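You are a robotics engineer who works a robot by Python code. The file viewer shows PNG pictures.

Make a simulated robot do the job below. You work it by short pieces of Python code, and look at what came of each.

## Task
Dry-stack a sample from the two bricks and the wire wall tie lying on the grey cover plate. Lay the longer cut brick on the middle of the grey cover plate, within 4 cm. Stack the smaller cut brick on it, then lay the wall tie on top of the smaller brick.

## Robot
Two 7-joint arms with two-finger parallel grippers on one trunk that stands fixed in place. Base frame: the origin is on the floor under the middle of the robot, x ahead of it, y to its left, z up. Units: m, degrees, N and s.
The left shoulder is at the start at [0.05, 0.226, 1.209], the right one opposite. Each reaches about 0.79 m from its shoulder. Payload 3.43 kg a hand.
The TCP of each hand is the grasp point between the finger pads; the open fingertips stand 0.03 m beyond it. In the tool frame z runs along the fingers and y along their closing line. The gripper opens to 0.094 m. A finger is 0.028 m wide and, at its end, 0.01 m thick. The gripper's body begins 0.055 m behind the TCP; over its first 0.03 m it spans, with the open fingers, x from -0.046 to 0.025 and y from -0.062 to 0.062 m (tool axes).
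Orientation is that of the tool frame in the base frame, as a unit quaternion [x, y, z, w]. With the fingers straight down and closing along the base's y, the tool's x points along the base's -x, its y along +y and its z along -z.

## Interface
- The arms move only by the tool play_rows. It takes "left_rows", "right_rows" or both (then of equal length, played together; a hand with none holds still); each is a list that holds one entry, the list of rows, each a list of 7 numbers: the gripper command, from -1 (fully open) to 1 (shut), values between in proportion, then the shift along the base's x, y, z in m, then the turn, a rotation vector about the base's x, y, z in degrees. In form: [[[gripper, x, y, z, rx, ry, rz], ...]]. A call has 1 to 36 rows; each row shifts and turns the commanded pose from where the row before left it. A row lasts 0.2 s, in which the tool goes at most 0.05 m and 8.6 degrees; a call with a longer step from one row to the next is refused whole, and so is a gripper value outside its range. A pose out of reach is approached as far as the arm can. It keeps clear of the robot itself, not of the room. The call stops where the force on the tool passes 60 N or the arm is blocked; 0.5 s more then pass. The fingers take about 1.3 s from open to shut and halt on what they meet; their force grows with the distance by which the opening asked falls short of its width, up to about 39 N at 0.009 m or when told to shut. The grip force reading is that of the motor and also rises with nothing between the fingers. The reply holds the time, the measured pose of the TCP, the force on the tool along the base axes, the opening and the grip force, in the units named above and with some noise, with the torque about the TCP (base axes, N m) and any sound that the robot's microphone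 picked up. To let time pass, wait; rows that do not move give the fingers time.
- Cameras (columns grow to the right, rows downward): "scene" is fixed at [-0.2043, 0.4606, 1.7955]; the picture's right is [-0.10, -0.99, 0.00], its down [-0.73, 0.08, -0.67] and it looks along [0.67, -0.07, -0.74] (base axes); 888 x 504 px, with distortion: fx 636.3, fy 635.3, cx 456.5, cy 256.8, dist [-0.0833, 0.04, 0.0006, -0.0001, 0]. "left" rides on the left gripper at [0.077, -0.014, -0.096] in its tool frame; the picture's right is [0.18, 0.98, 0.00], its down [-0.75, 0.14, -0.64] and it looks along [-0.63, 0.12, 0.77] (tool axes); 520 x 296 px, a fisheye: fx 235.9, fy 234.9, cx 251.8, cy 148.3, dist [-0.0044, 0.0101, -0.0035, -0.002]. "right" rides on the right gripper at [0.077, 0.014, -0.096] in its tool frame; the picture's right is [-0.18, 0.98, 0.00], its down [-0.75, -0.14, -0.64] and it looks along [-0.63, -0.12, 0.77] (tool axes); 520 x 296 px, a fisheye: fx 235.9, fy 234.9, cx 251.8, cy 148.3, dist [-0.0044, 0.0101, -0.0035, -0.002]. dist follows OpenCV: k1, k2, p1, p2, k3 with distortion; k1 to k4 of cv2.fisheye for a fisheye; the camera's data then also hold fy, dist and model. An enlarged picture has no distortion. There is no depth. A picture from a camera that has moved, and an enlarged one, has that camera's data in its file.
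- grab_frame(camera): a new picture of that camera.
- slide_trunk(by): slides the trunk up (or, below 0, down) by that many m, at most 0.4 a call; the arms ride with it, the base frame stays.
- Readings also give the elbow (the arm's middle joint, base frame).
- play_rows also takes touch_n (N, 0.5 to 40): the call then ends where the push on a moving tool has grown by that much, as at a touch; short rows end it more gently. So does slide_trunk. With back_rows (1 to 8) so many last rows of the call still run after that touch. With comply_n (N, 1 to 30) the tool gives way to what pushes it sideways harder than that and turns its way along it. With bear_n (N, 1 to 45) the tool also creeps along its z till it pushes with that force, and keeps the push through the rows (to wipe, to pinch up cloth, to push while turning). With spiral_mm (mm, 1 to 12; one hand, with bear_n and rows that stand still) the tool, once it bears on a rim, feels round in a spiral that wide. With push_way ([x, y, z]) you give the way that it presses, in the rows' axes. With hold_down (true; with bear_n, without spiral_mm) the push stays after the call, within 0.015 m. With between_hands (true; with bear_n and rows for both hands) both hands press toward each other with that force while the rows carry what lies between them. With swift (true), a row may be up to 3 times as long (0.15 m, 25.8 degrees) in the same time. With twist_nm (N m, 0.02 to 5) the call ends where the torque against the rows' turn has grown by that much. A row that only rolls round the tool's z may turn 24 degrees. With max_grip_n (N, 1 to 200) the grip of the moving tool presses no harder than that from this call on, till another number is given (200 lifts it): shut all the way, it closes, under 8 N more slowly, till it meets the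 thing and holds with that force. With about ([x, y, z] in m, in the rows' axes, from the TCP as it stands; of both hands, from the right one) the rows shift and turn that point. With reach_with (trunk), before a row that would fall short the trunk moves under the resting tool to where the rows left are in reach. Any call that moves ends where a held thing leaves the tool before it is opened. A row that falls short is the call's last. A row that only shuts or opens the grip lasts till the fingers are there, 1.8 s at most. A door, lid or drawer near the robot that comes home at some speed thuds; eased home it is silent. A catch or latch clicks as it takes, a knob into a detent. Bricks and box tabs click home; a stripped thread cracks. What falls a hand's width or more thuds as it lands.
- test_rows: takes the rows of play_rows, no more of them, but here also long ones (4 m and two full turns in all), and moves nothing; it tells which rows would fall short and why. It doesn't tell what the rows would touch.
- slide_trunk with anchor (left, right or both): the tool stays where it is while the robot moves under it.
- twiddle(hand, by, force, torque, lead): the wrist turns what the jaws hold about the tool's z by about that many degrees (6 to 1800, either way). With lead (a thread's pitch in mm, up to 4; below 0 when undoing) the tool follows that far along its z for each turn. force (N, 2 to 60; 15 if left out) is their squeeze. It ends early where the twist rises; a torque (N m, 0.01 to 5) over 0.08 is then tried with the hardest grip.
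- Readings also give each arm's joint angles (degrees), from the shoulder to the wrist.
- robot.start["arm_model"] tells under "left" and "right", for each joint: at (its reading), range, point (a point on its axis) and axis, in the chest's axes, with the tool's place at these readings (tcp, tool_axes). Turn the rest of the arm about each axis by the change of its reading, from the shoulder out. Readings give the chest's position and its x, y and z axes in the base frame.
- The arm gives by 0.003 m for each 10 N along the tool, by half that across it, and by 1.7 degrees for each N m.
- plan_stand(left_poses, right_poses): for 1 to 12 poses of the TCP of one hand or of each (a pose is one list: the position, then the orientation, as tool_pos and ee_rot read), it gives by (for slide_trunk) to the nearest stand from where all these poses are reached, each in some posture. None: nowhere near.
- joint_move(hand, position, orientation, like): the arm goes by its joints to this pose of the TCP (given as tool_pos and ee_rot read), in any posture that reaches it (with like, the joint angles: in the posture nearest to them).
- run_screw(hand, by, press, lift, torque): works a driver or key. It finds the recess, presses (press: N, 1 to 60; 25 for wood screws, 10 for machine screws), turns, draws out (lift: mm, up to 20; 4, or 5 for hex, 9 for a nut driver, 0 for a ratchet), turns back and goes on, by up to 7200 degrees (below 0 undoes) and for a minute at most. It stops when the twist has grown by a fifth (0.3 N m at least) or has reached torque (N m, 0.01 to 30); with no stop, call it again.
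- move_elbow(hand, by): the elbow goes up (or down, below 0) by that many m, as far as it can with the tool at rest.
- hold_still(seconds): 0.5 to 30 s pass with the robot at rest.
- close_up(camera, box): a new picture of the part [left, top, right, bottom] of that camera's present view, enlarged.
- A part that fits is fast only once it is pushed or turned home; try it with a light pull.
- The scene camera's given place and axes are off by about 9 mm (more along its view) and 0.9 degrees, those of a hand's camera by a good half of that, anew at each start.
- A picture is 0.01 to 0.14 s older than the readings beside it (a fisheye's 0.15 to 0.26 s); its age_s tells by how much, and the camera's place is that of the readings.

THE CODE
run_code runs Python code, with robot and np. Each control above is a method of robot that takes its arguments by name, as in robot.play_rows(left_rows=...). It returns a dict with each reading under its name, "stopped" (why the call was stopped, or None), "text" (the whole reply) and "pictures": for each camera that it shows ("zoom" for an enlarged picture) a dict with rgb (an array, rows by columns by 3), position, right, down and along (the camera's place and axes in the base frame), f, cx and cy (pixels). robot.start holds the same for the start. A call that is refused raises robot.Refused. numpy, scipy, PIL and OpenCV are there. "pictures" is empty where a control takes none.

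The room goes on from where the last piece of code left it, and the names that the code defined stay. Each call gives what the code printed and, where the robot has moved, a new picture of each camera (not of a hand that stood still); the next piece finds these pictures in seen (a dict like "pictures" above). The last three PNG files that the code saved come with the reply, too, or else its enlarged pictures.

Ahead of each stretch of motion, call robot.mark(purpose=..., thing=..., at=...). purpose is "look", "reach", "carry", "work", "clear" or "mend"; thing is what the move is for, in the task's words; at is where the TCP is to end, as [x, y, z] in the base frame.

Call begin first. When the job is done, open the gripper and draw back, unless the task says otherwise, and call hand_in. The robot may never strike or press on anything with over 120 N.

Request:
begin()

```text
The code runs in /workdir/runs/start0.
clock: 0.0
left_tool_pos: [0.2915, 0.4121, 1.3878]
left_ee_rot: [0.0, 1.0, 0.0, 0.0]
left_wrist_force: [0.6, -0.1, -0.1]
left_wrist_torque: [-0.01, -0.01, 0.03]
left_grip_width: 0.094
left_grasp_force: 0.0
left_joint angles: [141.2, -16.8, 82.1, 81.6, 40.4, 114.5, 100.0]
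left_elbow: [0.2338, 0.1591, 1.4425]
right_tool_pos: [0.2791, 0.0514, 1.2907]
right_ee_rot: [0.0, 1.0, 0.001, 0.0]
right_wrist_force: [-0.3, 1.5, 0.1]
right_wrist_torque: [0.0, -0.06, -0.01]
right_grip_width: 0.0941
right_grasp_force: 0.1
right_joint angles: [122.3, 3.1, -70.0, 90.3, -55.7, 108.2, -81.4]
right_elbow: [0.302, -0.221, 1.376]
trunk travel left (down, up): [-0.236, 0.03]
chest position: [-0.0002, 0.0004, 1.2085]
chest axes: [[1.0, 0.0, 0.0], [0.0, 1.0, 0.0], [0.0, 0.0, 1.0]]
at 0 s; pictures: scene, right, left
```

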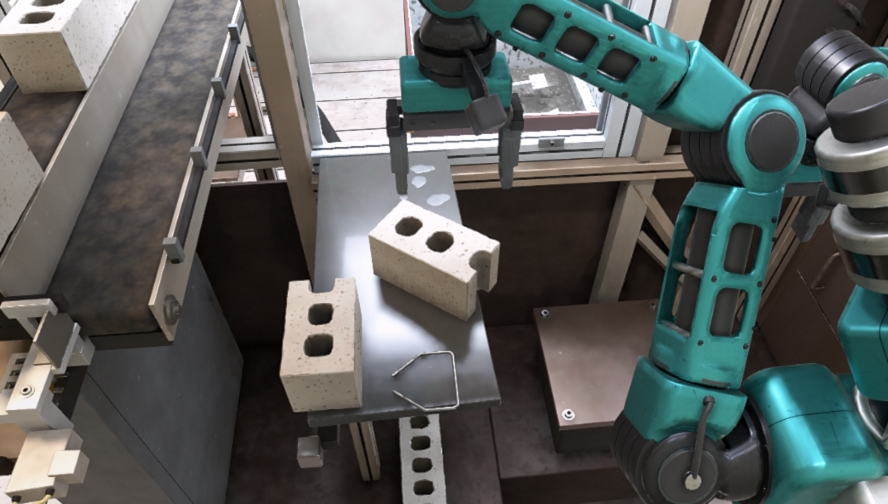

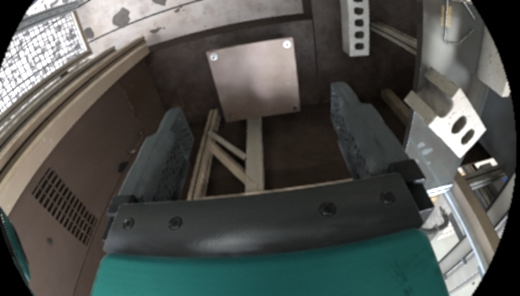

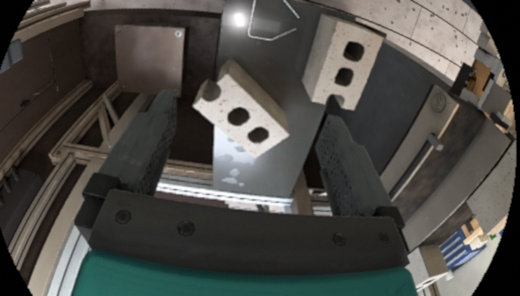

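```python
import cv2, json
from PIL import Image
S=robot.start
print(S.keys())
for k,v in S['pictures'].items():
    print(k,{a:(b if a!='rgb' else b.shape) for a,b in v.items()})
print(S['arm_model'])
z1=robot.close_up(camera='scene',box=[250,130,550,450])
print(z1['text'])
print({a:(b if a!='rgb' else b.shape) for a,b in z1['pictures']['zoom'].items()})
z2=robot.close_up(camera='left',box=[170,0,410,220])
print({a:(b if a!='rgb' else b.shape) for a,b in z2['pictures']['zoom'].items()})
z3=robot.close_up(camera='right',box=[380,0,520,220])
print({a:(b if a!='rgb' else b.shape) for a,b in z3['pictures']['zoom'].items()})
```

```text
dict_keys(['stopped', 'text', 'clock', 'left_tool_pos', 'left_ee_rot', 'left_wrist_force', 'left_wrist_torque', 'left_grip_width', 'left_grasp_force', 'left_joint angles', 'left_elbow', 'right_tool_pos', 'right_ee_rot', 'right_wrist_force', 'right_wrist_torque', 'right_grip_width', 'right_grasp_force', 'right_joint angles', 'right_elbow', 'trunk travel left (down, up)', 'chest position', 'chest axes', 'pictures', 'arm_model'])
scene {'position': array([-0.2043,  0.4606,  1.7955]), 'right': array([-0.1039, -0.9946,  0.    ]), 'down': array([-0.735 ,  0.0768, -0.6737]), 'along': array([ 0.67 , -0.07 , -0.739]), 'f': 636.3, 'cx': 456.5, 'cy': 256.8, 'fy': 635.3, 'dist': array([-0.0833,  0.04  ,  0.0006, -0.0001,  0.    ]), 'model': 'radial', 'age_s': 0.051, 'rgb': (504, 888, 3)}
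right {'position': array([0.2025, 0.066 , 1.3866]), 'right': array([0.1837, 0.9829, 0.0013]), 'down': array([ 0.7528, -0.1415,  0.6429]), 'along': array([ 0.6321, -0.1171, -0.766 ]), 'f': 235.9, 'cx': 251.8, 'cy': 148.3, 'fy': 234.9, 'dist': array([-0.0044,  0.0101, -0.0035, -0.002 ]), 'model': 'fisheye', 'age_s': 0.228, 'rgb': (296, 520, 3)}
left {'position': array([0.2159, 0.3982, 1.4839]), 'right': array([-0.1831,  0.9831,  0.0019]), 'down': array([0.7537, 0.1393, 0.6424]), 'along': array([ 0.6312,  0.1191, -0.7664]), 'f': 235.9, 'cx': 251.8, 'cy': 148.3, 'fy': 234.9, 'dist': array([-0.0044,  0.0101, -0.0035, -0.002 ]), 'model': 'fisheye', 'age_s': 0.174, 'rgb': (296, 520, 3)}
{'left': {'at': [141.21, -16.78, 82.1, 81.62, 40.38, 114.48, 100.03], 'range': [[-66.0, 170.0], [-23.0, 147.0], [-147.0, 147.0], [2.0, 144.0], [-164.0, 164.0], [-115.0, 115.0], [-172.0, 172.0]], 'point': [[0.05, 0.1612, 0.0], [0.05, 0.2256, 0.0], [0.1047, 0.1993, 0.068], [0.2336, 0.1569, 0.2329], [0.2602, 0.2327, 0.2858], [0.292, 0.4118, 0.3687], [0.292, 0.4118, 0.3137]], 'axis': [[0.0, -1.0, 0.0], [-0.7795, 0.0, 0.6265], [-0.5998, 0.2888, -0.7463], [-0.7969, -0.1317, 0.5895], [-0.1587, -0.8961, -0.4146], [-0.9847, 0.1744, 0.0], [-0.0001, -0.0003, 1.0]], 'slides': [False, False, False, False, False, False, False], 'tcp': [0.292, 0.4119, 0.1787], 'tool_axes': [[-1.0, 0.0003, -0.0001], [0.0003, 1.0, 0.0003], [0.0001, 0.0003, -1.0]]}, 'right': {'at': [122.3, 3.13, -70.04, 90.25, -55.75, 108.19, -81.38], 'range': [[-66.0, 170.0], [-23.0, 147.0], [-147.0, 147.0], [2.0, 144.0], [-164.0, 164.0], [-115.0, 115.0], [-172.0, 172.0]], 'point': [[0.05, -0.1612, 0.0], [0.05, -0.2256, 0.0], [0.1269, -0.2306, 0.0486], [0.3036, -0.2234, 0.1684], [0.3071, -0.1361, 0.2086], [0.2785, 0.0516, 0.2713], [0.2786, 0.0516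, 0.2163]], 'axis': [[0.0, -1.0, 0.0], [0.5343, 0.0, -0.8453], [0.844, -0.0546, 0.5335], [-0.518, -0.3408, 0.7846], [-0.1427, 0.9388, 0.3136], [-0.9887, -0.1501, -0.0005], [0.0003, 0.0016, -1.0]], 'slides': [False, False, False, False, False, False, False], 'tcp': [0.2786, 0.0519, 0.0813], 'tool_axes': [[-1.0, -0.0002, -0.0003], [-0.0002, 1.0, 0.0016], [0.0003, 0.0016, -1.0]]}}
1.55 times; it has an f, cx and cy of its own
{'position': array([-0.2043,  0.4606,  1.7955]), 'right': array([-0.1039, -0.9946,  0.    ]), 'down': array([-0.735 ,  0.0768, -0.6737]), 'along': array([ 0.67 , -0.07 , -0.739]), 'f': 988.4, 'cx': 533.5, 'cy': 199.5, 'age_s': 0.051, 'rgb': (505, 888, 3)}
{'position': array([0.2159, 0.3982, 1.4839]), 'right': array([-0.1831,  0.9831,  0.0019]), 'down': array([0.7537, 0.1393, 0.6424]), 'along': array([ 0.6312,  0.1191, -0.7664]), 'f': 376.9, 'cx': 159.0, 'cy': 358.9, 'age_s': 0.174, 'rgb': (520, 520, 3)}
{'position': array([0.2025, 0.066 , 1.3866]), 'right': array([0.1837, 0.9829, 0.0013]), 'down': array([ 0.7528, -0.1415,  0.6429]), 'along': array([ 0.6321, -0.1171, -0.766 ]), 'f': 121.2, 'cx': 259.8, 'cy': 259.8, 'age_s': 0.228, 'rgb': (520, 520, 3)}
at 0 s; pictures: 002_zoom.png, 003_zoom.png, 004_zoom.png
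```

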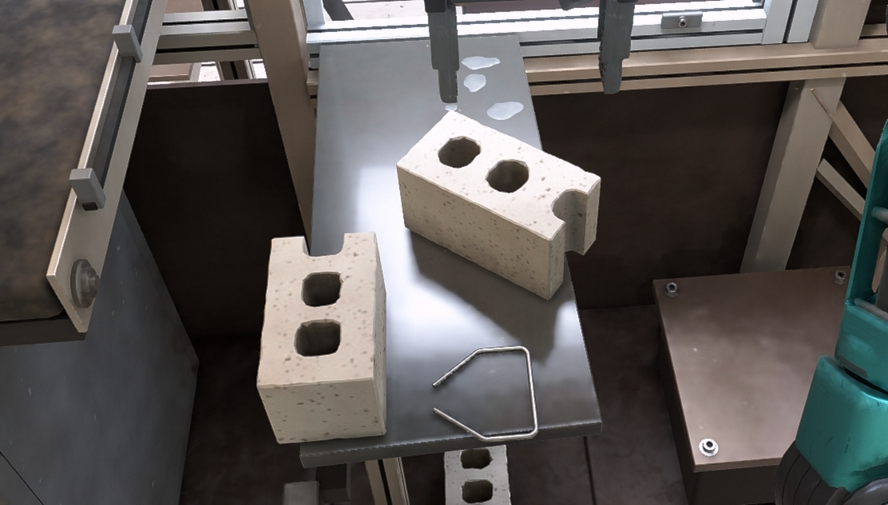

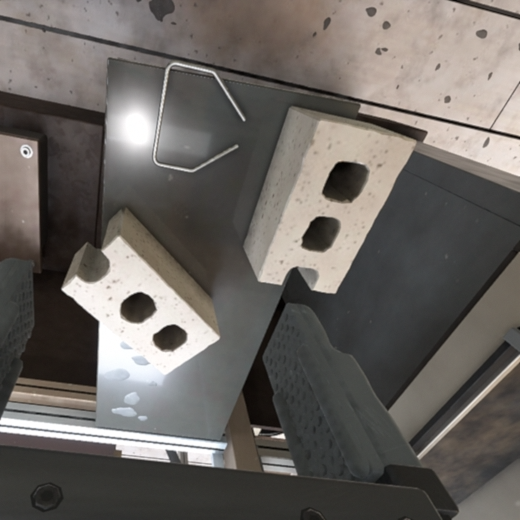

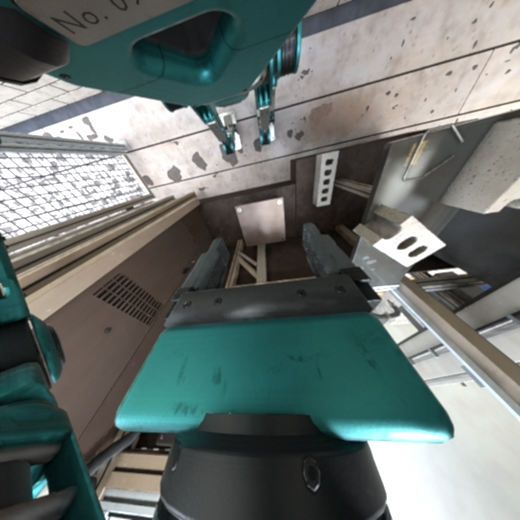

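```python
Z={}
def zoom(name,cam,box):
    r=robot.close_up(camera=cam,box=box)
    p=r['pictures']['zoom']; Z[name]=p
    print(name,r['text'],p['f'],p['cx'],p['cy'],p['rgb'].shape)
    return p
zoom('sA','scene',[350,190,520,330])
zoom('sB','scene',[260,270,400,430])
zoom('sT','scene',[370,335,520,425])
```

```text
sA 3.59 times; it has an f, cx and cy of its own 2282.2 521.4 240.7 (505, 888, 3)
sB 3.11 times; it has an f, cx and cy of its own 1976.3 840.9 -41.1 (505, 888, 3)
sT 5.53 times; it has an f, cx and cy of its own 3519.8 508.2 -433.6 (505, 888, 3)
at 0 s; pictures: 005_zoom.png, 006_zoom.png, 007_zoom.png
```

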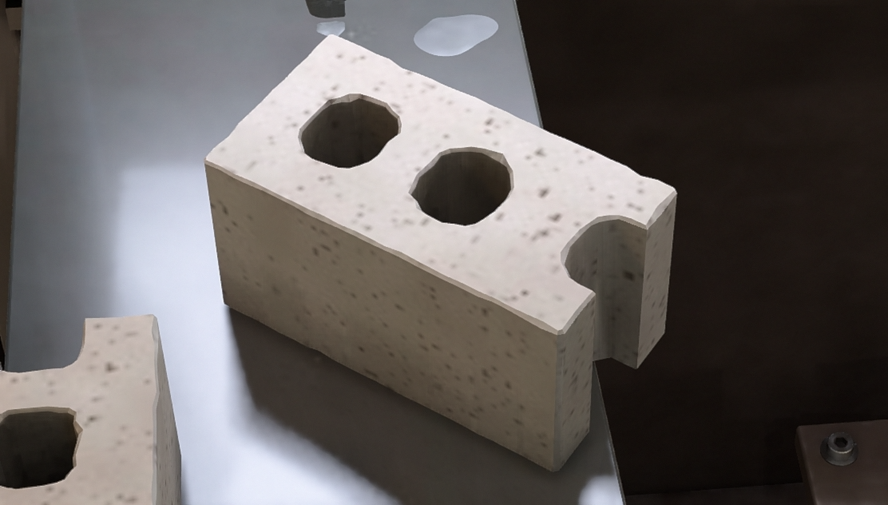

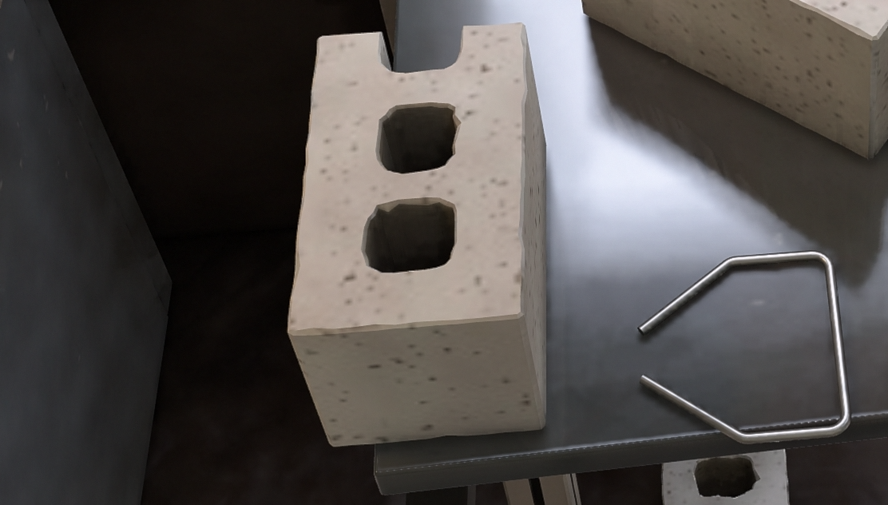

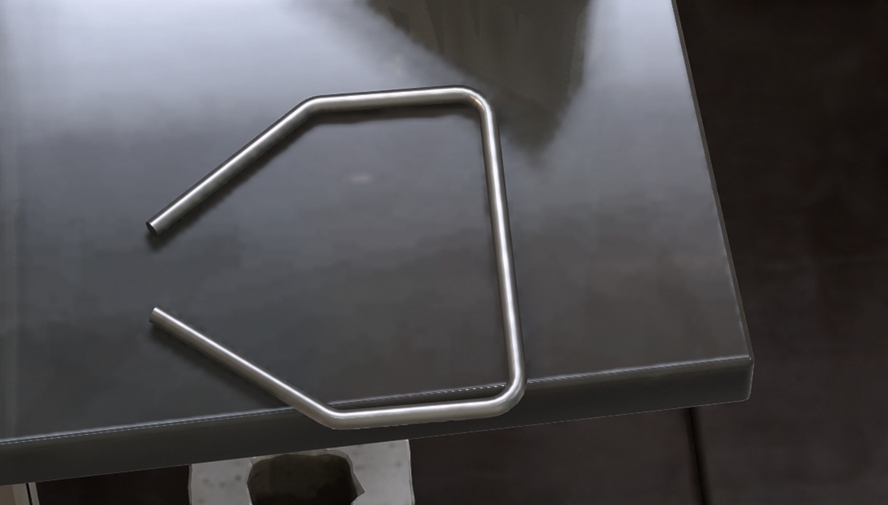

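```python
zoom('lA','left',[185,52,297,164])
zoom('lB','left',[290,5,400,115])
zoom('lT','left',[215,0,315,60])
```

```text
lA 4.27 times; it has an f, cx and cy of its own 1007.3 311.9 450.8 (520, 520, 3)
lB 3.17 times; it has an f, cx and cy of its own 748.4 -123.5 626.2 (520, 520, 3)
lT 4.39 times; it has an f, cx and cy of its own 1035.0 188.6 854.2 (520, 520, 3)
at 0 s; pictures: 008_zoom.png, 009_zoom.png, 010_zoom.png
```

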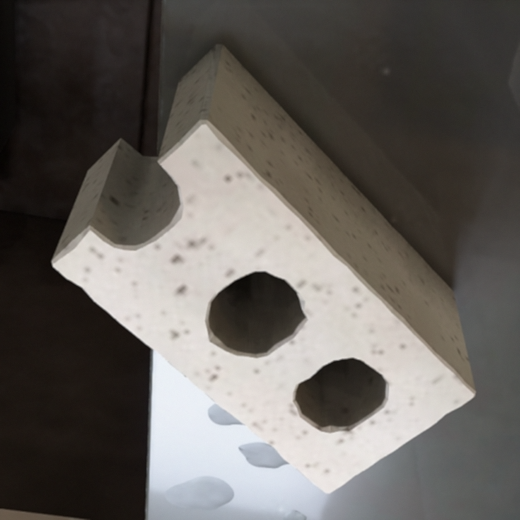

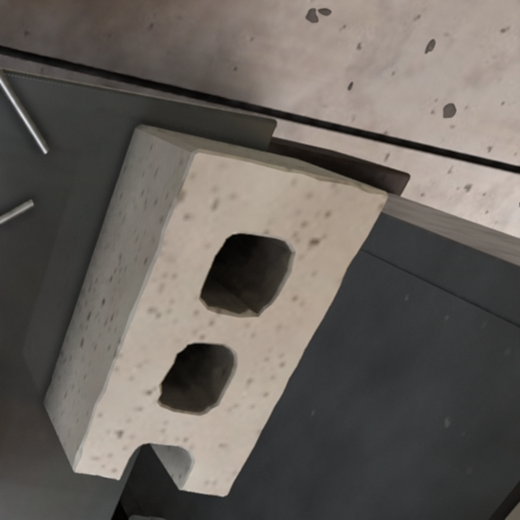

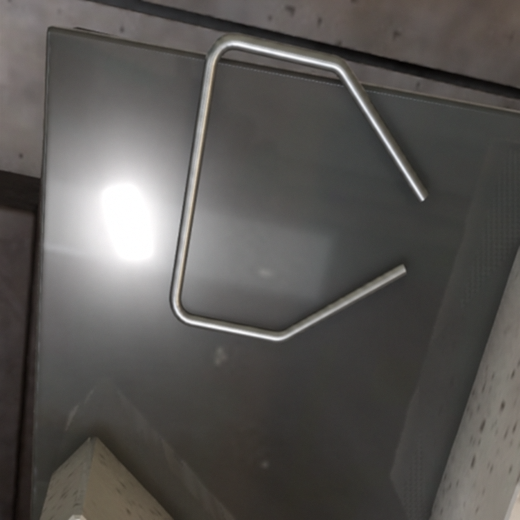

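```python
Z['s0']=z1['pictures']['zoom'];Z['l0']=z2['pictures']['zoom'];Z['r0']=z3['pictures']['zoom']
def ray(p,uv):
    d=p['along']+p['right']*(uv[0]-p['cx'])/p['f']+p['down']*(uv[1]-p['cy'])/p['f']
    return np.array(p['position']),d/np.linalg.norm(d)
def tri(*obs):
    A=np.zeros((3,3));b=np.zeros(3);R=[]
    for n,uv in obs:
        o,d=ray(Z[n],uv);M=np.eye(3)-np.outer(d,d);A+=M;b+=M@o;R.append((o,M))
    X=np.linalg.solve(A,b)
    return X,[np.linalg.norm(M@(X-o)) for o,M in R]
def onz(n,uv,z):
    o,d=ray(Z[n],uv);return o+d*(z-o[2])/d[2]
np.set_printoptions(precision=4,suppress=True)
OBS={
'A1':[('sA',(332,35)),('lA',(328,494))],
'A2':[('sA',(206,160)),('lA',(476,394))],
'A3':[('sA',(560,334)),('lA',(204,120))],
'A4':[('sA',(677,190)),('lA',(52,263))],
'A2b':[('sA',(225,302)),('lA',(453,290))],
'A3b':[('sA',(556,472)),('lA',(220,44))],
'Bnl':[('sB',(289,332)),('lB',(387,196))],
'Bnr':[('sB',(523,314)),('lB',(194,151))],
'Bfr':[('sB',(525,24)),('lB',(76,472))],
'Bfl':[('sB',(318,37)),('lB',(227,496))],
'Bnrb':[('sB',(545,428)),('lB',(138,126))],
'Pnr':[('sT',(751,356)),('lT',(49,28))],
'Pnl':[('sB',(375,474)),('lB',(276,121))],
'Pfr':[('s0',(519,35)),('l0',(97,427))],
'Pfl':[('s0',(320,43)),('l0',(225,441))],
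'T0':[('sT',(152,228)),('lT',(404,269))],
'T1':[('sT',(311,104)),('lT',(280,336))],
'T2':[('sT',(480,99)),('lT',(179,315))],
'T3':[('sT',(512,402)),('lT',(220,45))],
'T4':[('sT',(335,421)),('lT',(341,66))],
'T5':[('sT',(153,315)),('lT',(423,198))],
}
P={}
for k,o in OBS.items():
    P[k],e=tri(*o);print(k,P[k],np.round(e,4))
for a,b in [('A1','A4'),('A2','A3'),('A1','A2'),('A3','A4'),('A2','A2b'),('A3','A3b'),('Bnl','Bfl'),('Bnr','Bfr'),('Bnl','Bnr'),('Bfl','Bfr'),('Bnr','Bnrb'),('Pnr','Pnl'),('Pfr','Pfl'),('Pnr','Pfr'),('Pnl','Pfl'),('T2','T3')]:
    print(a,b,round(np.linalg.norm(P[a]-P[b]),4))
zoom('sP','scene',[300,135,470,215])
zoom('lP','left',[200,150,310,215])
zoom('rA','right',[400,50,495,200])
```

```text
A1 [0.5423 0.4671 1.1172] [0.0014 0.0014]
A2 [0.4725 0.5226 1.1147] [0.0006 0.0006]
A3 [0.3736 0.3853 1.1015] [0.0004 0.0004]
A4 [0.4504 0.3272 1.0975] [0.0011 0.0011]
A2b [0.4743 0.5232 1.0214] [0.0001 0.0001]
A3b [0.3752 0.3855 1.0079] [0.0003 0.0003]
Bnl [0.241  0.6365 1.1054] [0.0014 0.0014]
Bnr [0.2404 0.5433 1.1054] [0.0007 0.0007]
Bfr [0.3926 0.5437 1.1107] [0.001 0.001]
Bfl [0.3931 0.6356 1.1102] [0.0009 0.0009]
Bnrb [0.2412 0.5448 1.0115] [0.0006 0.0006]
Pnr [0.2361 0.3525 1.0082] [0.0007 0.0007]
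Pnl [0.2264 0.6173 1.0101] [0.0019 0.0019]
Pfr [0.6631 0.3873 1.1148] [0.0035 0.0035]
Pfl [0.7268 0.6133 1.0662] [0.0011 0.0011]
T0 [0.2857 0.5009 1.013 ] [0.0005 0.0005]
T1 [0.3188 0.4577 1.0137] [0.0006 0.0006]
T2 [0.3195 0.4139 1.0085] [0.0005 0.0005]
T3 [0.2296 0.4138 1.0079] [0.0006 0.0006]
T4 [0.2274 0.4581 1.0107] [0.0004 0.0004]
T5 [0.2613 0.5012 1.0111] [0.0009 0.0009]
A1 A4 0.1685
A2 A3 0.1698
A1 A2 0.0892
A3 A4 0.0964
A2 A2b 0.0933
A3 A3b 0.0937
Bnl Bfl 0.1522
Bnr Bfr 0.1524
Bnl Bnr 0.0932
Bfl Bfr 0.0919
Bnr Bnrb 0.0939
Pnr Pnl 0.265
Pfr Pfl 0.2398
Pnr Pfr 0.4414
Pnl Pfl 0.5036
T2 T3 0.0899
sP 5.18 times; it has an f, cx and cy of its own 3298.0 817.7 679.8 (505, 888, 3)
lP 4.51 times; it has an f, cx and cy of its own 1064.3 244.0 97.2 (520, 520, 3)
rA 1.91 times; it has an f, cx and cy of its own 449.7 -328.2 349.3 (520, 520, 3)
at 0 s; pictures: 011_zoom.png, 012_zoom.png, 013_zoom.png
```

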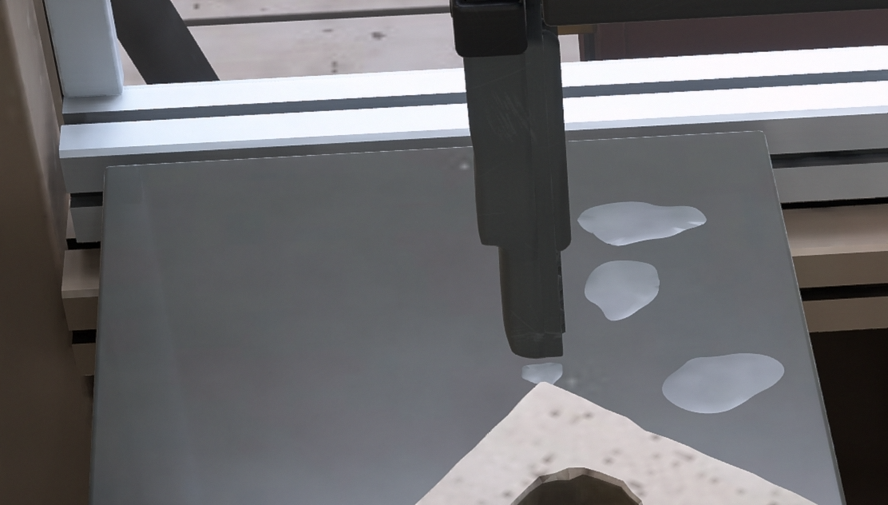

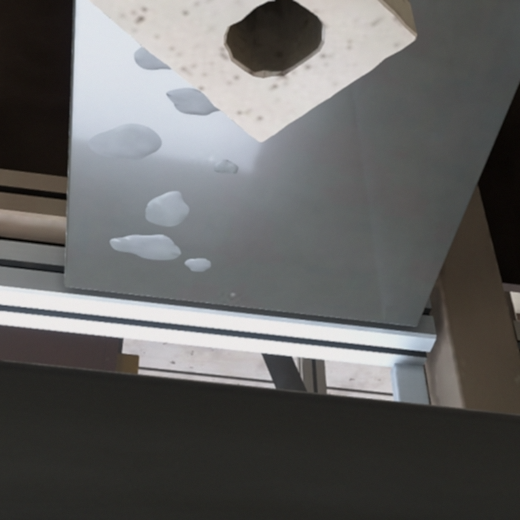

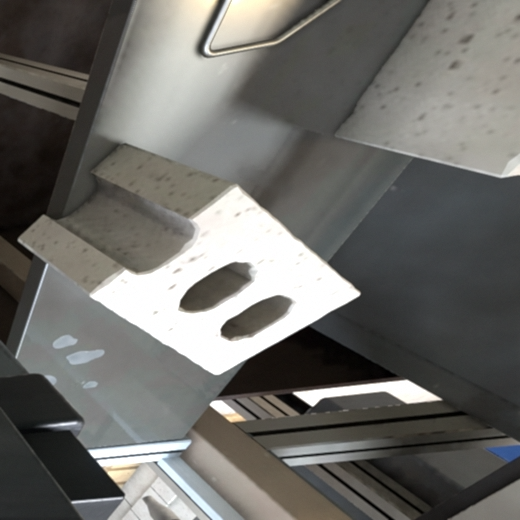

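```python
zoom('rA2','right',[400,60,490,160])
zoom('rT','right',[410,0,500,60])
zoom('rP','right',[400,130,470,200])
```

```text
rA2 2.17 times; it has an f, cx and cy of its own 510.8 -371.7 405.8 (520, 520, 3)
rT 1.32 times; it has an f, cx and cy of its own 311.1 -147.4 667.1 (520, 520, 3)
rP 3.48 times; it has an f, cx and cy of its own 821.7 -598.7 172.9 (520, 520, 3)
at 0 s; pictures: 014_zoom.png, 015_zoom.png, 016_zoom.png
```

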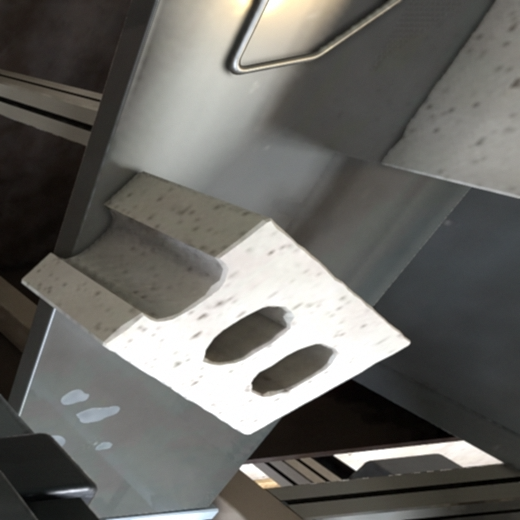

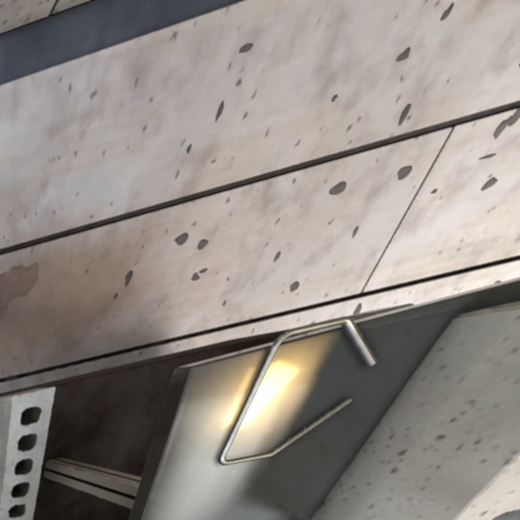

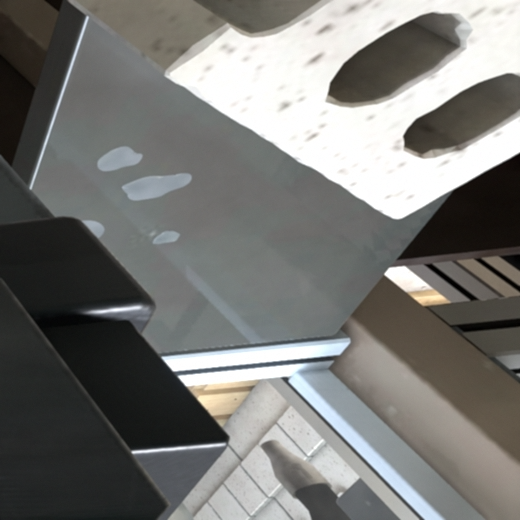

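```python
from scipy.optimize import least_squares
from scipy.spatial.transform import Rotation as Rot
OBS['A1'].append(('rA2',(247,435)));OBS['A2'].append(('rA2',(411,342)));OBS['A3'].append(('rA2',(270,219)));OBS['A4'].append(('rA2',(103,343)))
OBS['A3b'].append(('rA2',(140,172)))
OBS['A4b']=[('sA',(665,333)),('rA2',(22,282))]
OBS['A5b']=[('sA',(638,369)),('rA2',(51,253)),('lA',(121,139))]
OBS['Bfrb']=[('lB',(44,402)),('rA2',(383,163))]
OBS['T0'].append(('rT',(351,401)));OBS['T1'].append(('rA2',(318,55)));OBS['T2'].append(('rA2',(236,68)));OBS['T3'].append(('rT',(281,338)));OBS['T4'].append(('rT',(347,323)));OBS['T5'].append(('rT',(372,364)))
OBS['Pnr'].append(('rT',(188,368)))
OBS['Pfr']=[('sP',(763,131)),('lP',(65,287))]
OBS['Pfl']=[('sP',(106,167)),('lP',(417,327)),('rP',(335,336))]
OBS['S1']=[('sP',(723,383)),('lP',(126,141))]
OBS['S2']=[('sP',(622,289)),('lP',(167,208))]
OBS['S3']=[('sP',(640,222)),('lP',(147,247))]
OBS['S4']=[('sP',(542,374)),('lP',(226,167)),('rP',(166,237))]
OBS['S5']=[('sP',(465,166)),('lP',(233,295))]
camof=lambda n:n[0]
def corr(n,c):
    # c: dict cam->(dp in cam axes, rotvec in cam axes)
    p=Z[n];R=np.c_[p['right'],p['down'],p['along']]
    u,_,vt=np.linalg.svd(R);R=u@vt
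    dp,rv=c[camof(n)]
    return np.array(p['position'])+R@dp,R@Rot.from_rotvec(rv).as_matrix()
def proj(n,X,c):
    o,R=corr(n,c);q=(np.asarray(X)-o)@R;p=Z[n]
    return np.stack([p['f']*q[...,0]/q[...,2]+p['cx'],p['f']*q[...,1]/q[...,2]+p['cy']],-1)
def level(k):
    if k[0] in 'PS' or k.endswith('b'):return 0
    if k[0]=='T':return 1
    if k[0] in 'AB':return 2
    return None
def ba(verbose=True):
    keys=list(OBS)
    x0=np.r_[np.zeros(18),1.01,0.09,np.concatenate([tri(*OBS[k])[0] for k in keys])]
    def un(x):
        return {n:(x[6*i:6*i+3],x[6*i+3:6*i+6]) for i,n in enumerate('slr')},x[18],x[19],x[20:].reshape(-1,3)
    def res(x):
        c,h,H,X=un(x);r=[]
        for n,s in zip('slr',(1,.55,.55)):
            r+=list(c[n][0]/(np.array([.004,.004,.007])*s));r+=list(c[n][1]/(np.radians(.52)*s))
        for k,Xk in zip(keys,X):
            for n,uv in OBS[k]:
                dist=np.linalg.norm(Xk-Z[n]['position'])
                sig=np.hypot(1.0,0.0006*Z[n]['f']/dist)
                r+=list((proj(n,Xk,c)-uv)/sig)
            l=level(k)
            if l is not None:r.append((Xk[2]-[h,h+.0022,h+H][l])/.0007)
        return np.array(r)
    s=least_squares(res,x0,loss='soft_l1',x_scale='jac')
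    c,h,H,X=un(s.x)
    cov=np.linalg.inv(s.jac.T@s.jac);sd=np.sqrt(np.diag(cov))
    if verbose:
        print('cost',s.cost,len(s.fun)-len(x0),'h',h,sd[18],'H',H)
        for n in c:print(n,c[n][0],np.degrees(c[n][1]))
        for i,k in enumerate(keys):print(k,X[i],sd[20+3*i:23+3*i],[np.round(proj(n,X[i],c)-uv,1).tolist() for n,uv in OBS[k]])
    return c,h,H,dict(zip(keys,X))
C,h,H,P=ba()
for a,b in [('A1','A4'),('A2','A3'),('A1','A2'),('A3','A4'),('Bnl','Bfl'),('Bnr','Bfr'),('Bnl','Bnr'),('Bfl','Bfr'),('Pnr','Pnl'),('Pfr','Pfl'),('Pnr','Pfr'),('Pnl','Pfl'),('T2','T3')]:
    print(a,b,round(np.linalg.norm(P[a]-P[b]),4))
print('plate centre',np.mean([P[k] for k in ['Pnr','Pnl','Pfr','Pfl']],0))
```

```text
cost 26.39157709814568 86 h 1.0177386356272462 0.005719994164842926 H 0.09192529355070492
s [-0.0017 -0.0004  0.0094] [-0.1272 -0.117  -0.4462]
l [ 0.0007 -0.0013  0.0004] [0.2962 0.1842 0.5259]
r [-0.001   0.0014 -0.0021] [-0.1565 -0.2054 -0.2033]
A1 [0.5448 0.4704 1.1097] [0.0055 0.0037 0.0047] [[-0.5, -0.6], [-0.4, -0.4], [0.0, -0.2]]
A2 [0.472  0.5258 1.11  ] [0.0049 0.0041 0.0047] [[-1.0, 1.1], [-0.4, -0.7], [-0.2, 0.8]]
A3 [0.3659 0.3889 1.1096] [0.0036 0.0028 0.0046] [[0.9, -0.3], [1.0, -0.2], [-0.0, 0.1]]
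A4 [0.4377 0.333  1.1094] [0.0042 0.0026 0.0046] [[0.4, 0.5], [-0.3, 0.0], [0.6, 0.7]]
A2b [0.4727 0.5261 1.0179] [0.0052 0.0044 0.0058] [[-0.3, 2.6], [-0.6, 1.4]]
A3b [0.3674 0.3892 1.0176] [0.0039 0.003  0.0057] [[0.3, 0.2], [-0.2, 0.2], [0.3, 0.1]]
Bnl [0.2378 0.6361 1.1095] [0.0033 0.0052 0.0047] [[0.5, -0.2], [0.4, 0.1]]
Bnr [0.2372 0.5441 1.1097] [0.0031 0.0041 0.0047] [[0.1, 0.1], [0.0, 0.1]]
Bfr [0.3901 0.5458 1.1097] [0.0042 0.0043 0.0047] [[-2.1, -0.7], [-1.6, -1.2]]
Bfl [0.3903 0.637  1.1098] [0.0044 0.0053 0.0047] [[-0.2, 0.4], [-0.3, 0.2]]
Bnrb [0.2374 0.5457 1.0178] [0.0033 0.0044 0.0057] [[-1.0, 0.2], [-0.8, -0.1]]
Pnr [0.2319 0.3566 1.0174] [0.003  0.0027 0.0058] [[1.7, 1.6], [-0.7, 1.4], [5.6, -0.0]]
Pnl [0.2226 0.6167 1.0176] [0.0034 0.0052 0.0057] [[1.1, -0.1], [1.0, 0.2]]
Pfr [0.775  0.3844 1.0177] [0.0085 0.0039 0.0058] [[0.4, -0.2], [0.4, -0.1]]
Pfl [0.7765 0.6268 1.0177] [0.0091 0.006  0.0058] [[-0.5, -0.6], [-0.6, -0.5], [0.1, -0.1]]
T0 [0.2809 0.5024 1.0204] [0.0034 0.0039 0.0058] [[-0.4, 0.0], [0.6, -0.0], [-1.0, -0.3]]
T1 [0.3131 0.4602 1.0208] [0.0036 0.0036 0.0057] [[0.5, 2.3], [1.8, 0.1], [-0.5, 0.5]]
T2 [0.3119 0.4171 1.02  ] [0.0035 0.0032 0.0057] [[-1.9, -0.5], [-0.3, -3.0], [-0.2, 0.8]]
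T3 [0.2252 0.4167 1.0192] [0.0031 0.0031 0.0057] [[0.2, -2.8], [-0.1, -0.6], [0.5, -0.0]]
T4 [0.2235 0.4602 1.0199] [0.0031 0.0035 0.0057] [[-1.3, -1.7], [-0.5, 0.2], [-0.4, -2.6]]
T5 [0.2567 0.5024 1.0195] [0.0033 0.0039 0.0058] [[1.9, -0.9], [0.6, 0.2], [0.3, -0.1]]
A4b [0.4388 0.3336 1.0178] [0.0046 0.0028 0.0057] [[-0.6, -1.1], [-0.6, -1.5]]
A5b [0.4188 0.3483 1.018 ] [0.0043 0.0028 0.0057] [[-0.8, 0.1], [-0.6, 0.4], [0.2, -0.7]]
Bfrb [0.3899 0.5459 1.018 ] [0.0044 0.0046 0.0058] [[0.4, 0.9], [-0.5, -0.9]]
S1 [0.6386 0.41   1.0178] [0.0068 0.0037 0.0058] [[0.2, 0.4], [0.1, 0.4]]
S2 [0.6905 0.4416 1.0177] [0.0076 0.004  0.0058] [[0.9, 0.8], [0.7, 0.9]]
S3 [0.7271 0.4332 1.0177] [0.008  0.0041 0.0058] [[0.2, -0.2], [0.2, -0.2]]
S4 [0.6496 0.4714 1.0173] [0.0071 0.0042 0.0058] [[1.2, 0.1], [0.1, 0.1], [0.7, 0.4]]
S5 [0.7646 0.4955 1.0178] [0.0086 0.0047 0.0058] [[-0.3, 0.0], [-0.3, -0.1]]
A1 A4 0.1742
A2 A3 0.1732
A1 A2 0.0915
A3 A4 0.091
Bnl Bfl 0.1525
Bnr Bfr 0.1529
Bnl Bnr 0.0919
Bfl Bfr 0.0912
Pnr Pnl 0.2603
Pfr Pfl 0.2423
Pnr Pfr 0.5438
Pnl Pfl 0.554
T2 T3 0.0867
plate centre [0.5015 0.4961 1.0176]
at 0 s; pictures: none, as the robot has not moved
```

```python
def ortho(n,org,ex,ey,ur,vr,res=0.00025,c=None,grid=0.01):
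    c=c or C
    u=np.arange(ur[0],ur[1],res);v=np.arange(vr[1],vr[0],-res)
    U,V=np.meshgrid(u,v)
    X=np.array(org)+U[...,None]*ex+V[...,None]*ey
    q=proj(n,X,c).astype(np.float32)
    im=cv2.remap(np.ascontiguousarray(Z[n]['rgb']),q[...,0],q[...,1],cv2.INTER_CUBIC)
    ov=im.copy()
    for g in np.arange(np.ceil(ur[0]/grid),ur[1]/grid):
        x=int(round((g*grid-ur[0])/res));cv2.line(ov,(x,0),(x,im.shape[0]),(0,120,255),1)
    for g in np.arange(np.ceil(vr[0]/grid),vr[1]/grid):
        y=int(round((vr[1]-g*grid)/res));cv2.line(ov,(0,y),(im.shape[1],y),(0,120,255),1)
    im=cv2.addWeighted(im,.7,ov,.3,0)
    for g in np.arange(np.ceil(ur[0]/grid),ur[1]/grid):
        x=int(round((g*grid-ur[0])/res));cv2.putText(im,str(int(round(g*grid*1000))),(x+1,10),0,.33,(255,40,40),1)
    for g in np.arange(np.ceil(vr[0]/grid),vr[1]/grid):
        y=int(round((vr[1]-g*grid)/res));cv2.putText(im,str(int(round(g*grid*1000))),(0,y-1),0,.33,(255,40,40),1)
    return im
unit=lambda v:np.array(v)/np.linalg.norm(v)
ez=np.array([0,0,1.])
oA=(P['A1']+P['A2'])/2;aA=(P['A3']+P['A4'])/2-oA;aA[2]=0;aA=unit(aA);bA=np.cross(ez,aA)
oB=(P['Bnl']+P['Bnr'])/2;aB=(P['Bfl']+P['Bfr'])/2-oB;aB[2]=0;aB=unit(aB);bB=np.cross(ez,aB)
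print(oA,aA,np.degrees(np.arctan2(aA[1],aA[0])),oB,aB,np.degrees(np.arctan2(aB[1],aB[0])))
Image.fromarray(np.vstack([ortho(n,oA,aA,bA,(-.015,.19),(-.055,.055)) for n in ('sA','lA')])).save('oA.png')
Image.fromarray(np.vstack([ortho(n,oB,aB,bB,(-.015,.19),(-.055,.055)) for n in ('sB','lB')])).save('oB.png')
Image.fromarray(np.vstack([ortho(n,[0,0,h],np.array([1.,0,0]),np.array([0,1.,0]),(.18,.86),(.3,.7),res=.0008,grid=.05) for n in ('s0','l0')])).save('oP.png')
```

```text
[0.5084 0.4981 1.1098] [-0.6141 -0.7893  0.    ] -127.88441041405949 [0.2375 0.5901 1.1096] [1.     0.0087 0.    ] 0.4960422791763464
at 0 s; pictures: oA.png, oB.png, oP.png
```

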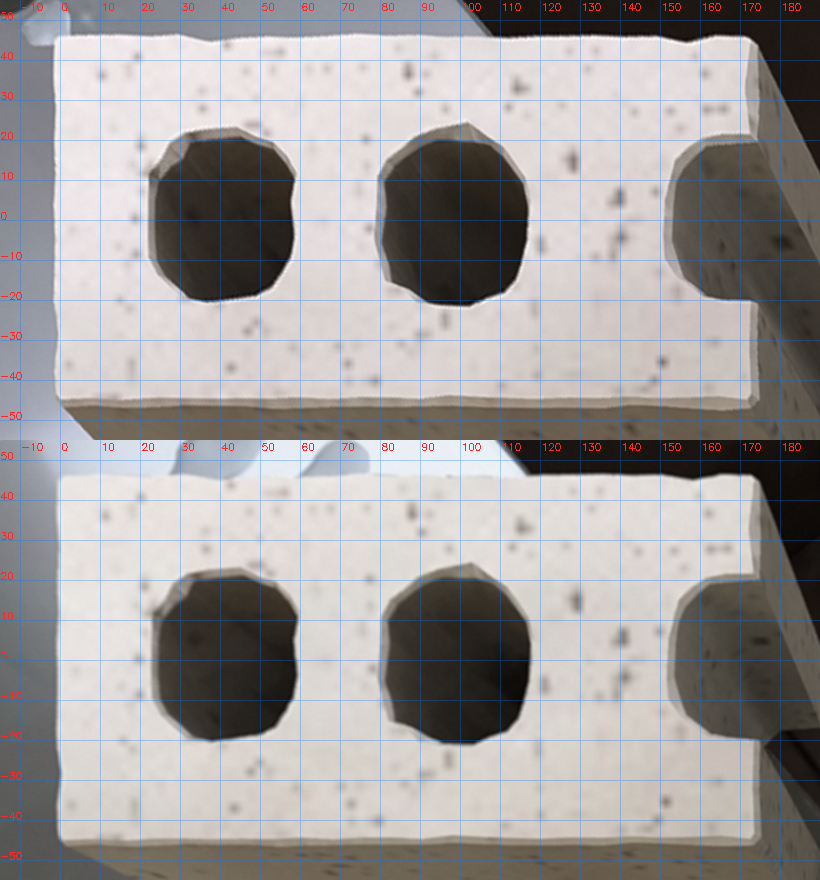

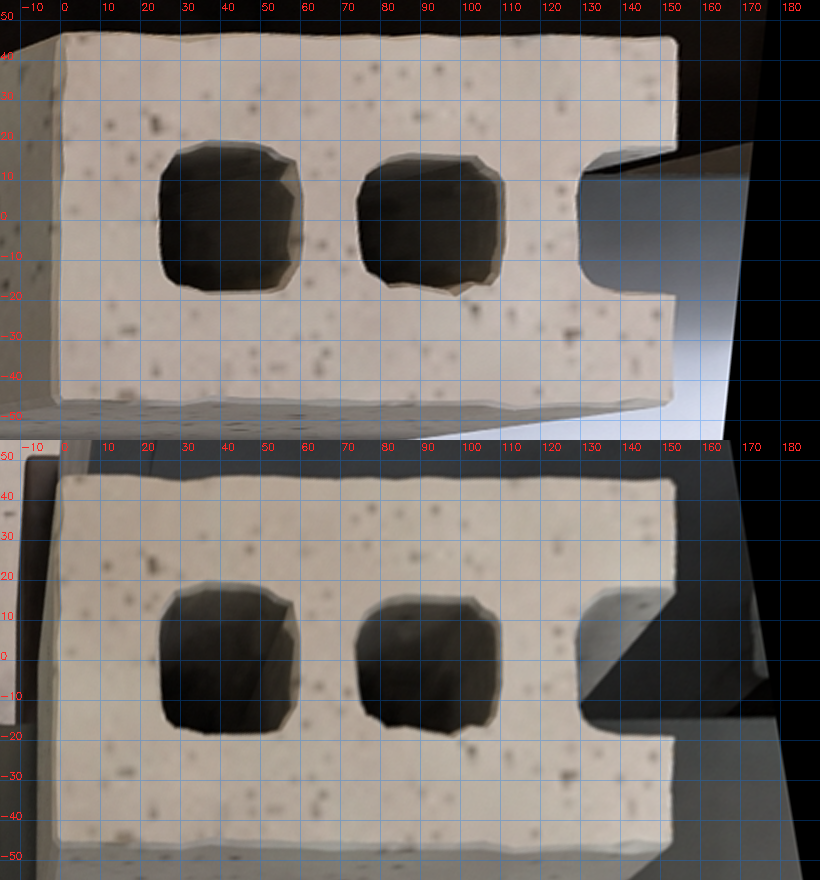

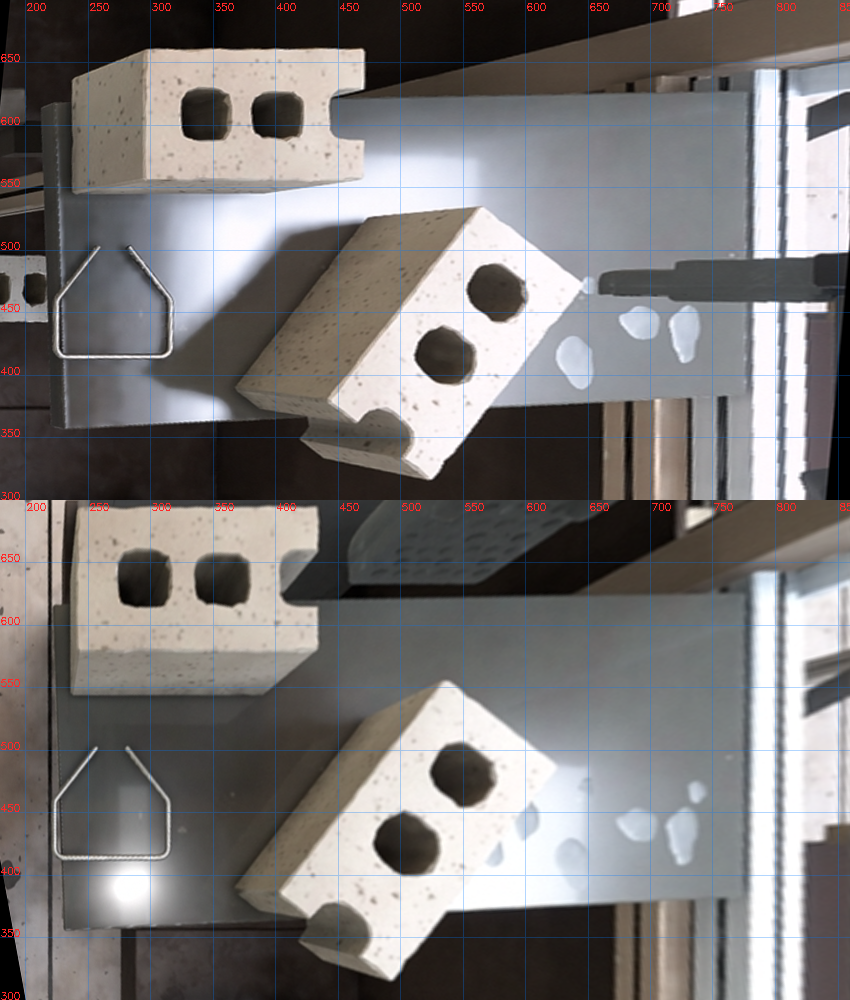

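```python
zoom('lF','left',[300,85,420,215])
zoom('lF2','left',[85,80,205,210])
zoom('sF','scene',[375,90,535,205])
tcp0=np.array(S['left_tool_pos'])
ex=np.array([1.,0,0]);ey=np.array([0,1.,0])
a=ortho('lF',tcp0+ey*.047,ex,ez,(-.04,.04),(-.045,.07),res=.0002)
b=ortho('lF2',tcp0-ey*.047,ex,ez,(-.04,.04),(-.045,.07),res=.0002)
Image.fromarray(np.hstack([a,b])).save('oF.png')
Image.fromarray(np.hstack([Z['lF2']['rgb'],Z['lF']['rgb']])).save('F.png')
Image.fromarray(Z['sF']['rgb']).save('sF.png')
```

```text
lF 3.17 times; it has an f, cx and cy of its own 748.4 -153.2 252.6 (520, 520, 3)
lF2 3.19 times; it has an f, cx and cy of its own 751.5 668.7 274.0 (520, 520, 3)
sF 4.34 times; it has an f, cx and cy of its own 2759.8 450.4 729.9 (505, 888, 3)
at 0 s; pictures: oF.png, F.png, sF.png
```

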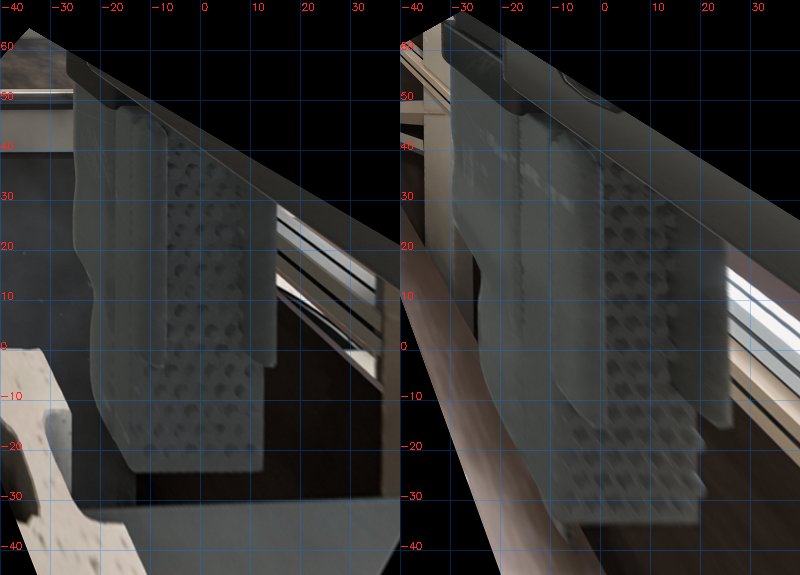

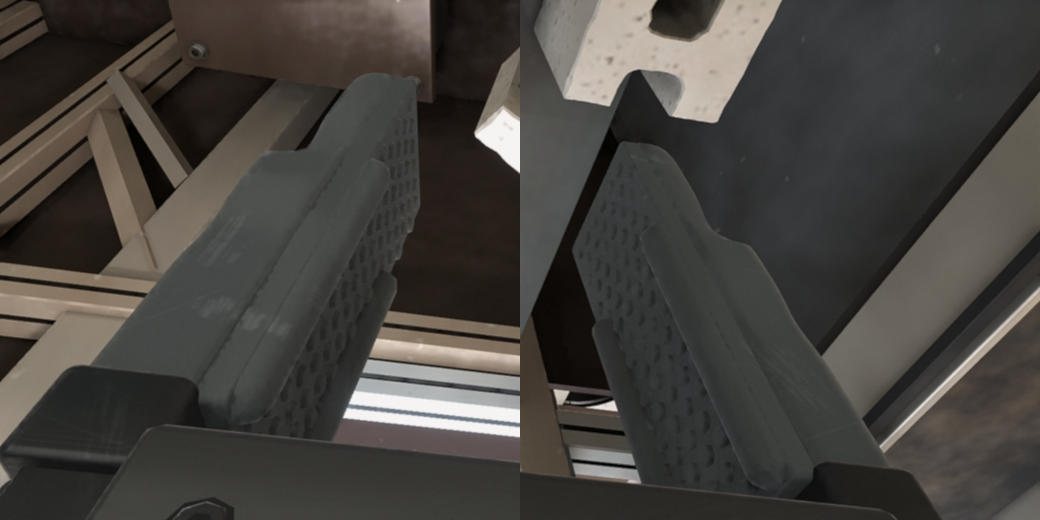

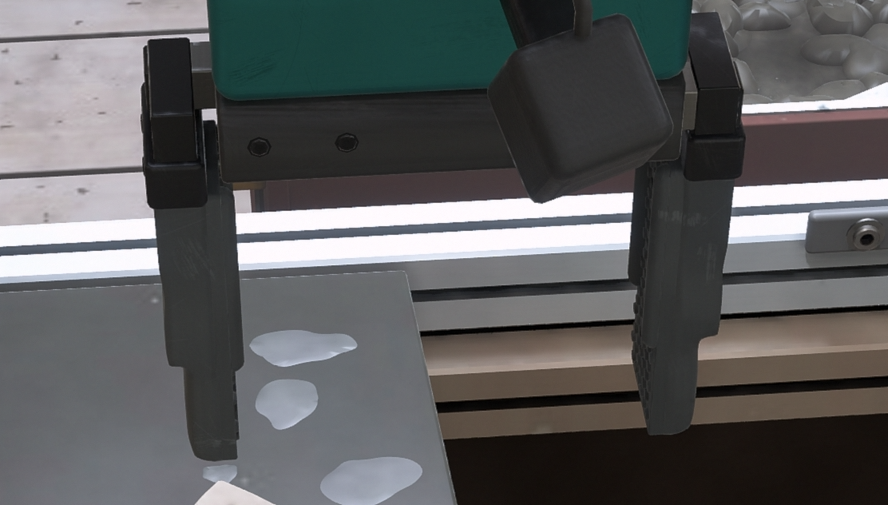

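```python
zoom('sC','scene',[60,0,330,360])
zoom('lC','left',[375,70,490,210])
zoom('lFa','left',[305,95,355,145]);zoom('lFb','left',[145,85,195,135])
zoom('rFa','right',[315,75,365,125]);zoom('rFb','right',[160,100,210,150])
Image.fromarray(Z['sC']['rgb']).save('sC.png');Image.fromarray(Z['lC']['rgb']).save('lC.png')
g=lambda a:(255*(a/255.)**.6).astype(np.uint8)
Image.fromarray(g(np.vstack([np.hstack([Z['lFb']['rgb'],Z['lFa']['rgb']]),np.hstack([Z['rFb']['rgb'],Z['rFa']['rgb']])]))).save('F.png')
```

```text
sC 1.35 times; it has an f, cx and cy of its own 860.4 644.5 360.9 (505, 888, 3)
lC 1.94 times; it has an f, cx and cy of its own 458.7 -264.3 290.1 (520, 520, 3)
lFa 8.22 times; it has an f, cx and cy of its own 1939.8 -425.3 513.9 (520, 520, 3)
lFb 8.22 times; it has an f, cx and cy of its own 1939.8 983.5 605.1 (520, 520, 3)
rFa 8.22 times; it has an f, cx and cy of its own 1939.8 -531.4 700.0 (520, 520, 3)
rFb 8.22 times; it has an f, cx and cy of its own 1939.8 837.7 465.7 (520, 520, 3)
at 0 s; pictures: sC.png, lC.png, F.png
```

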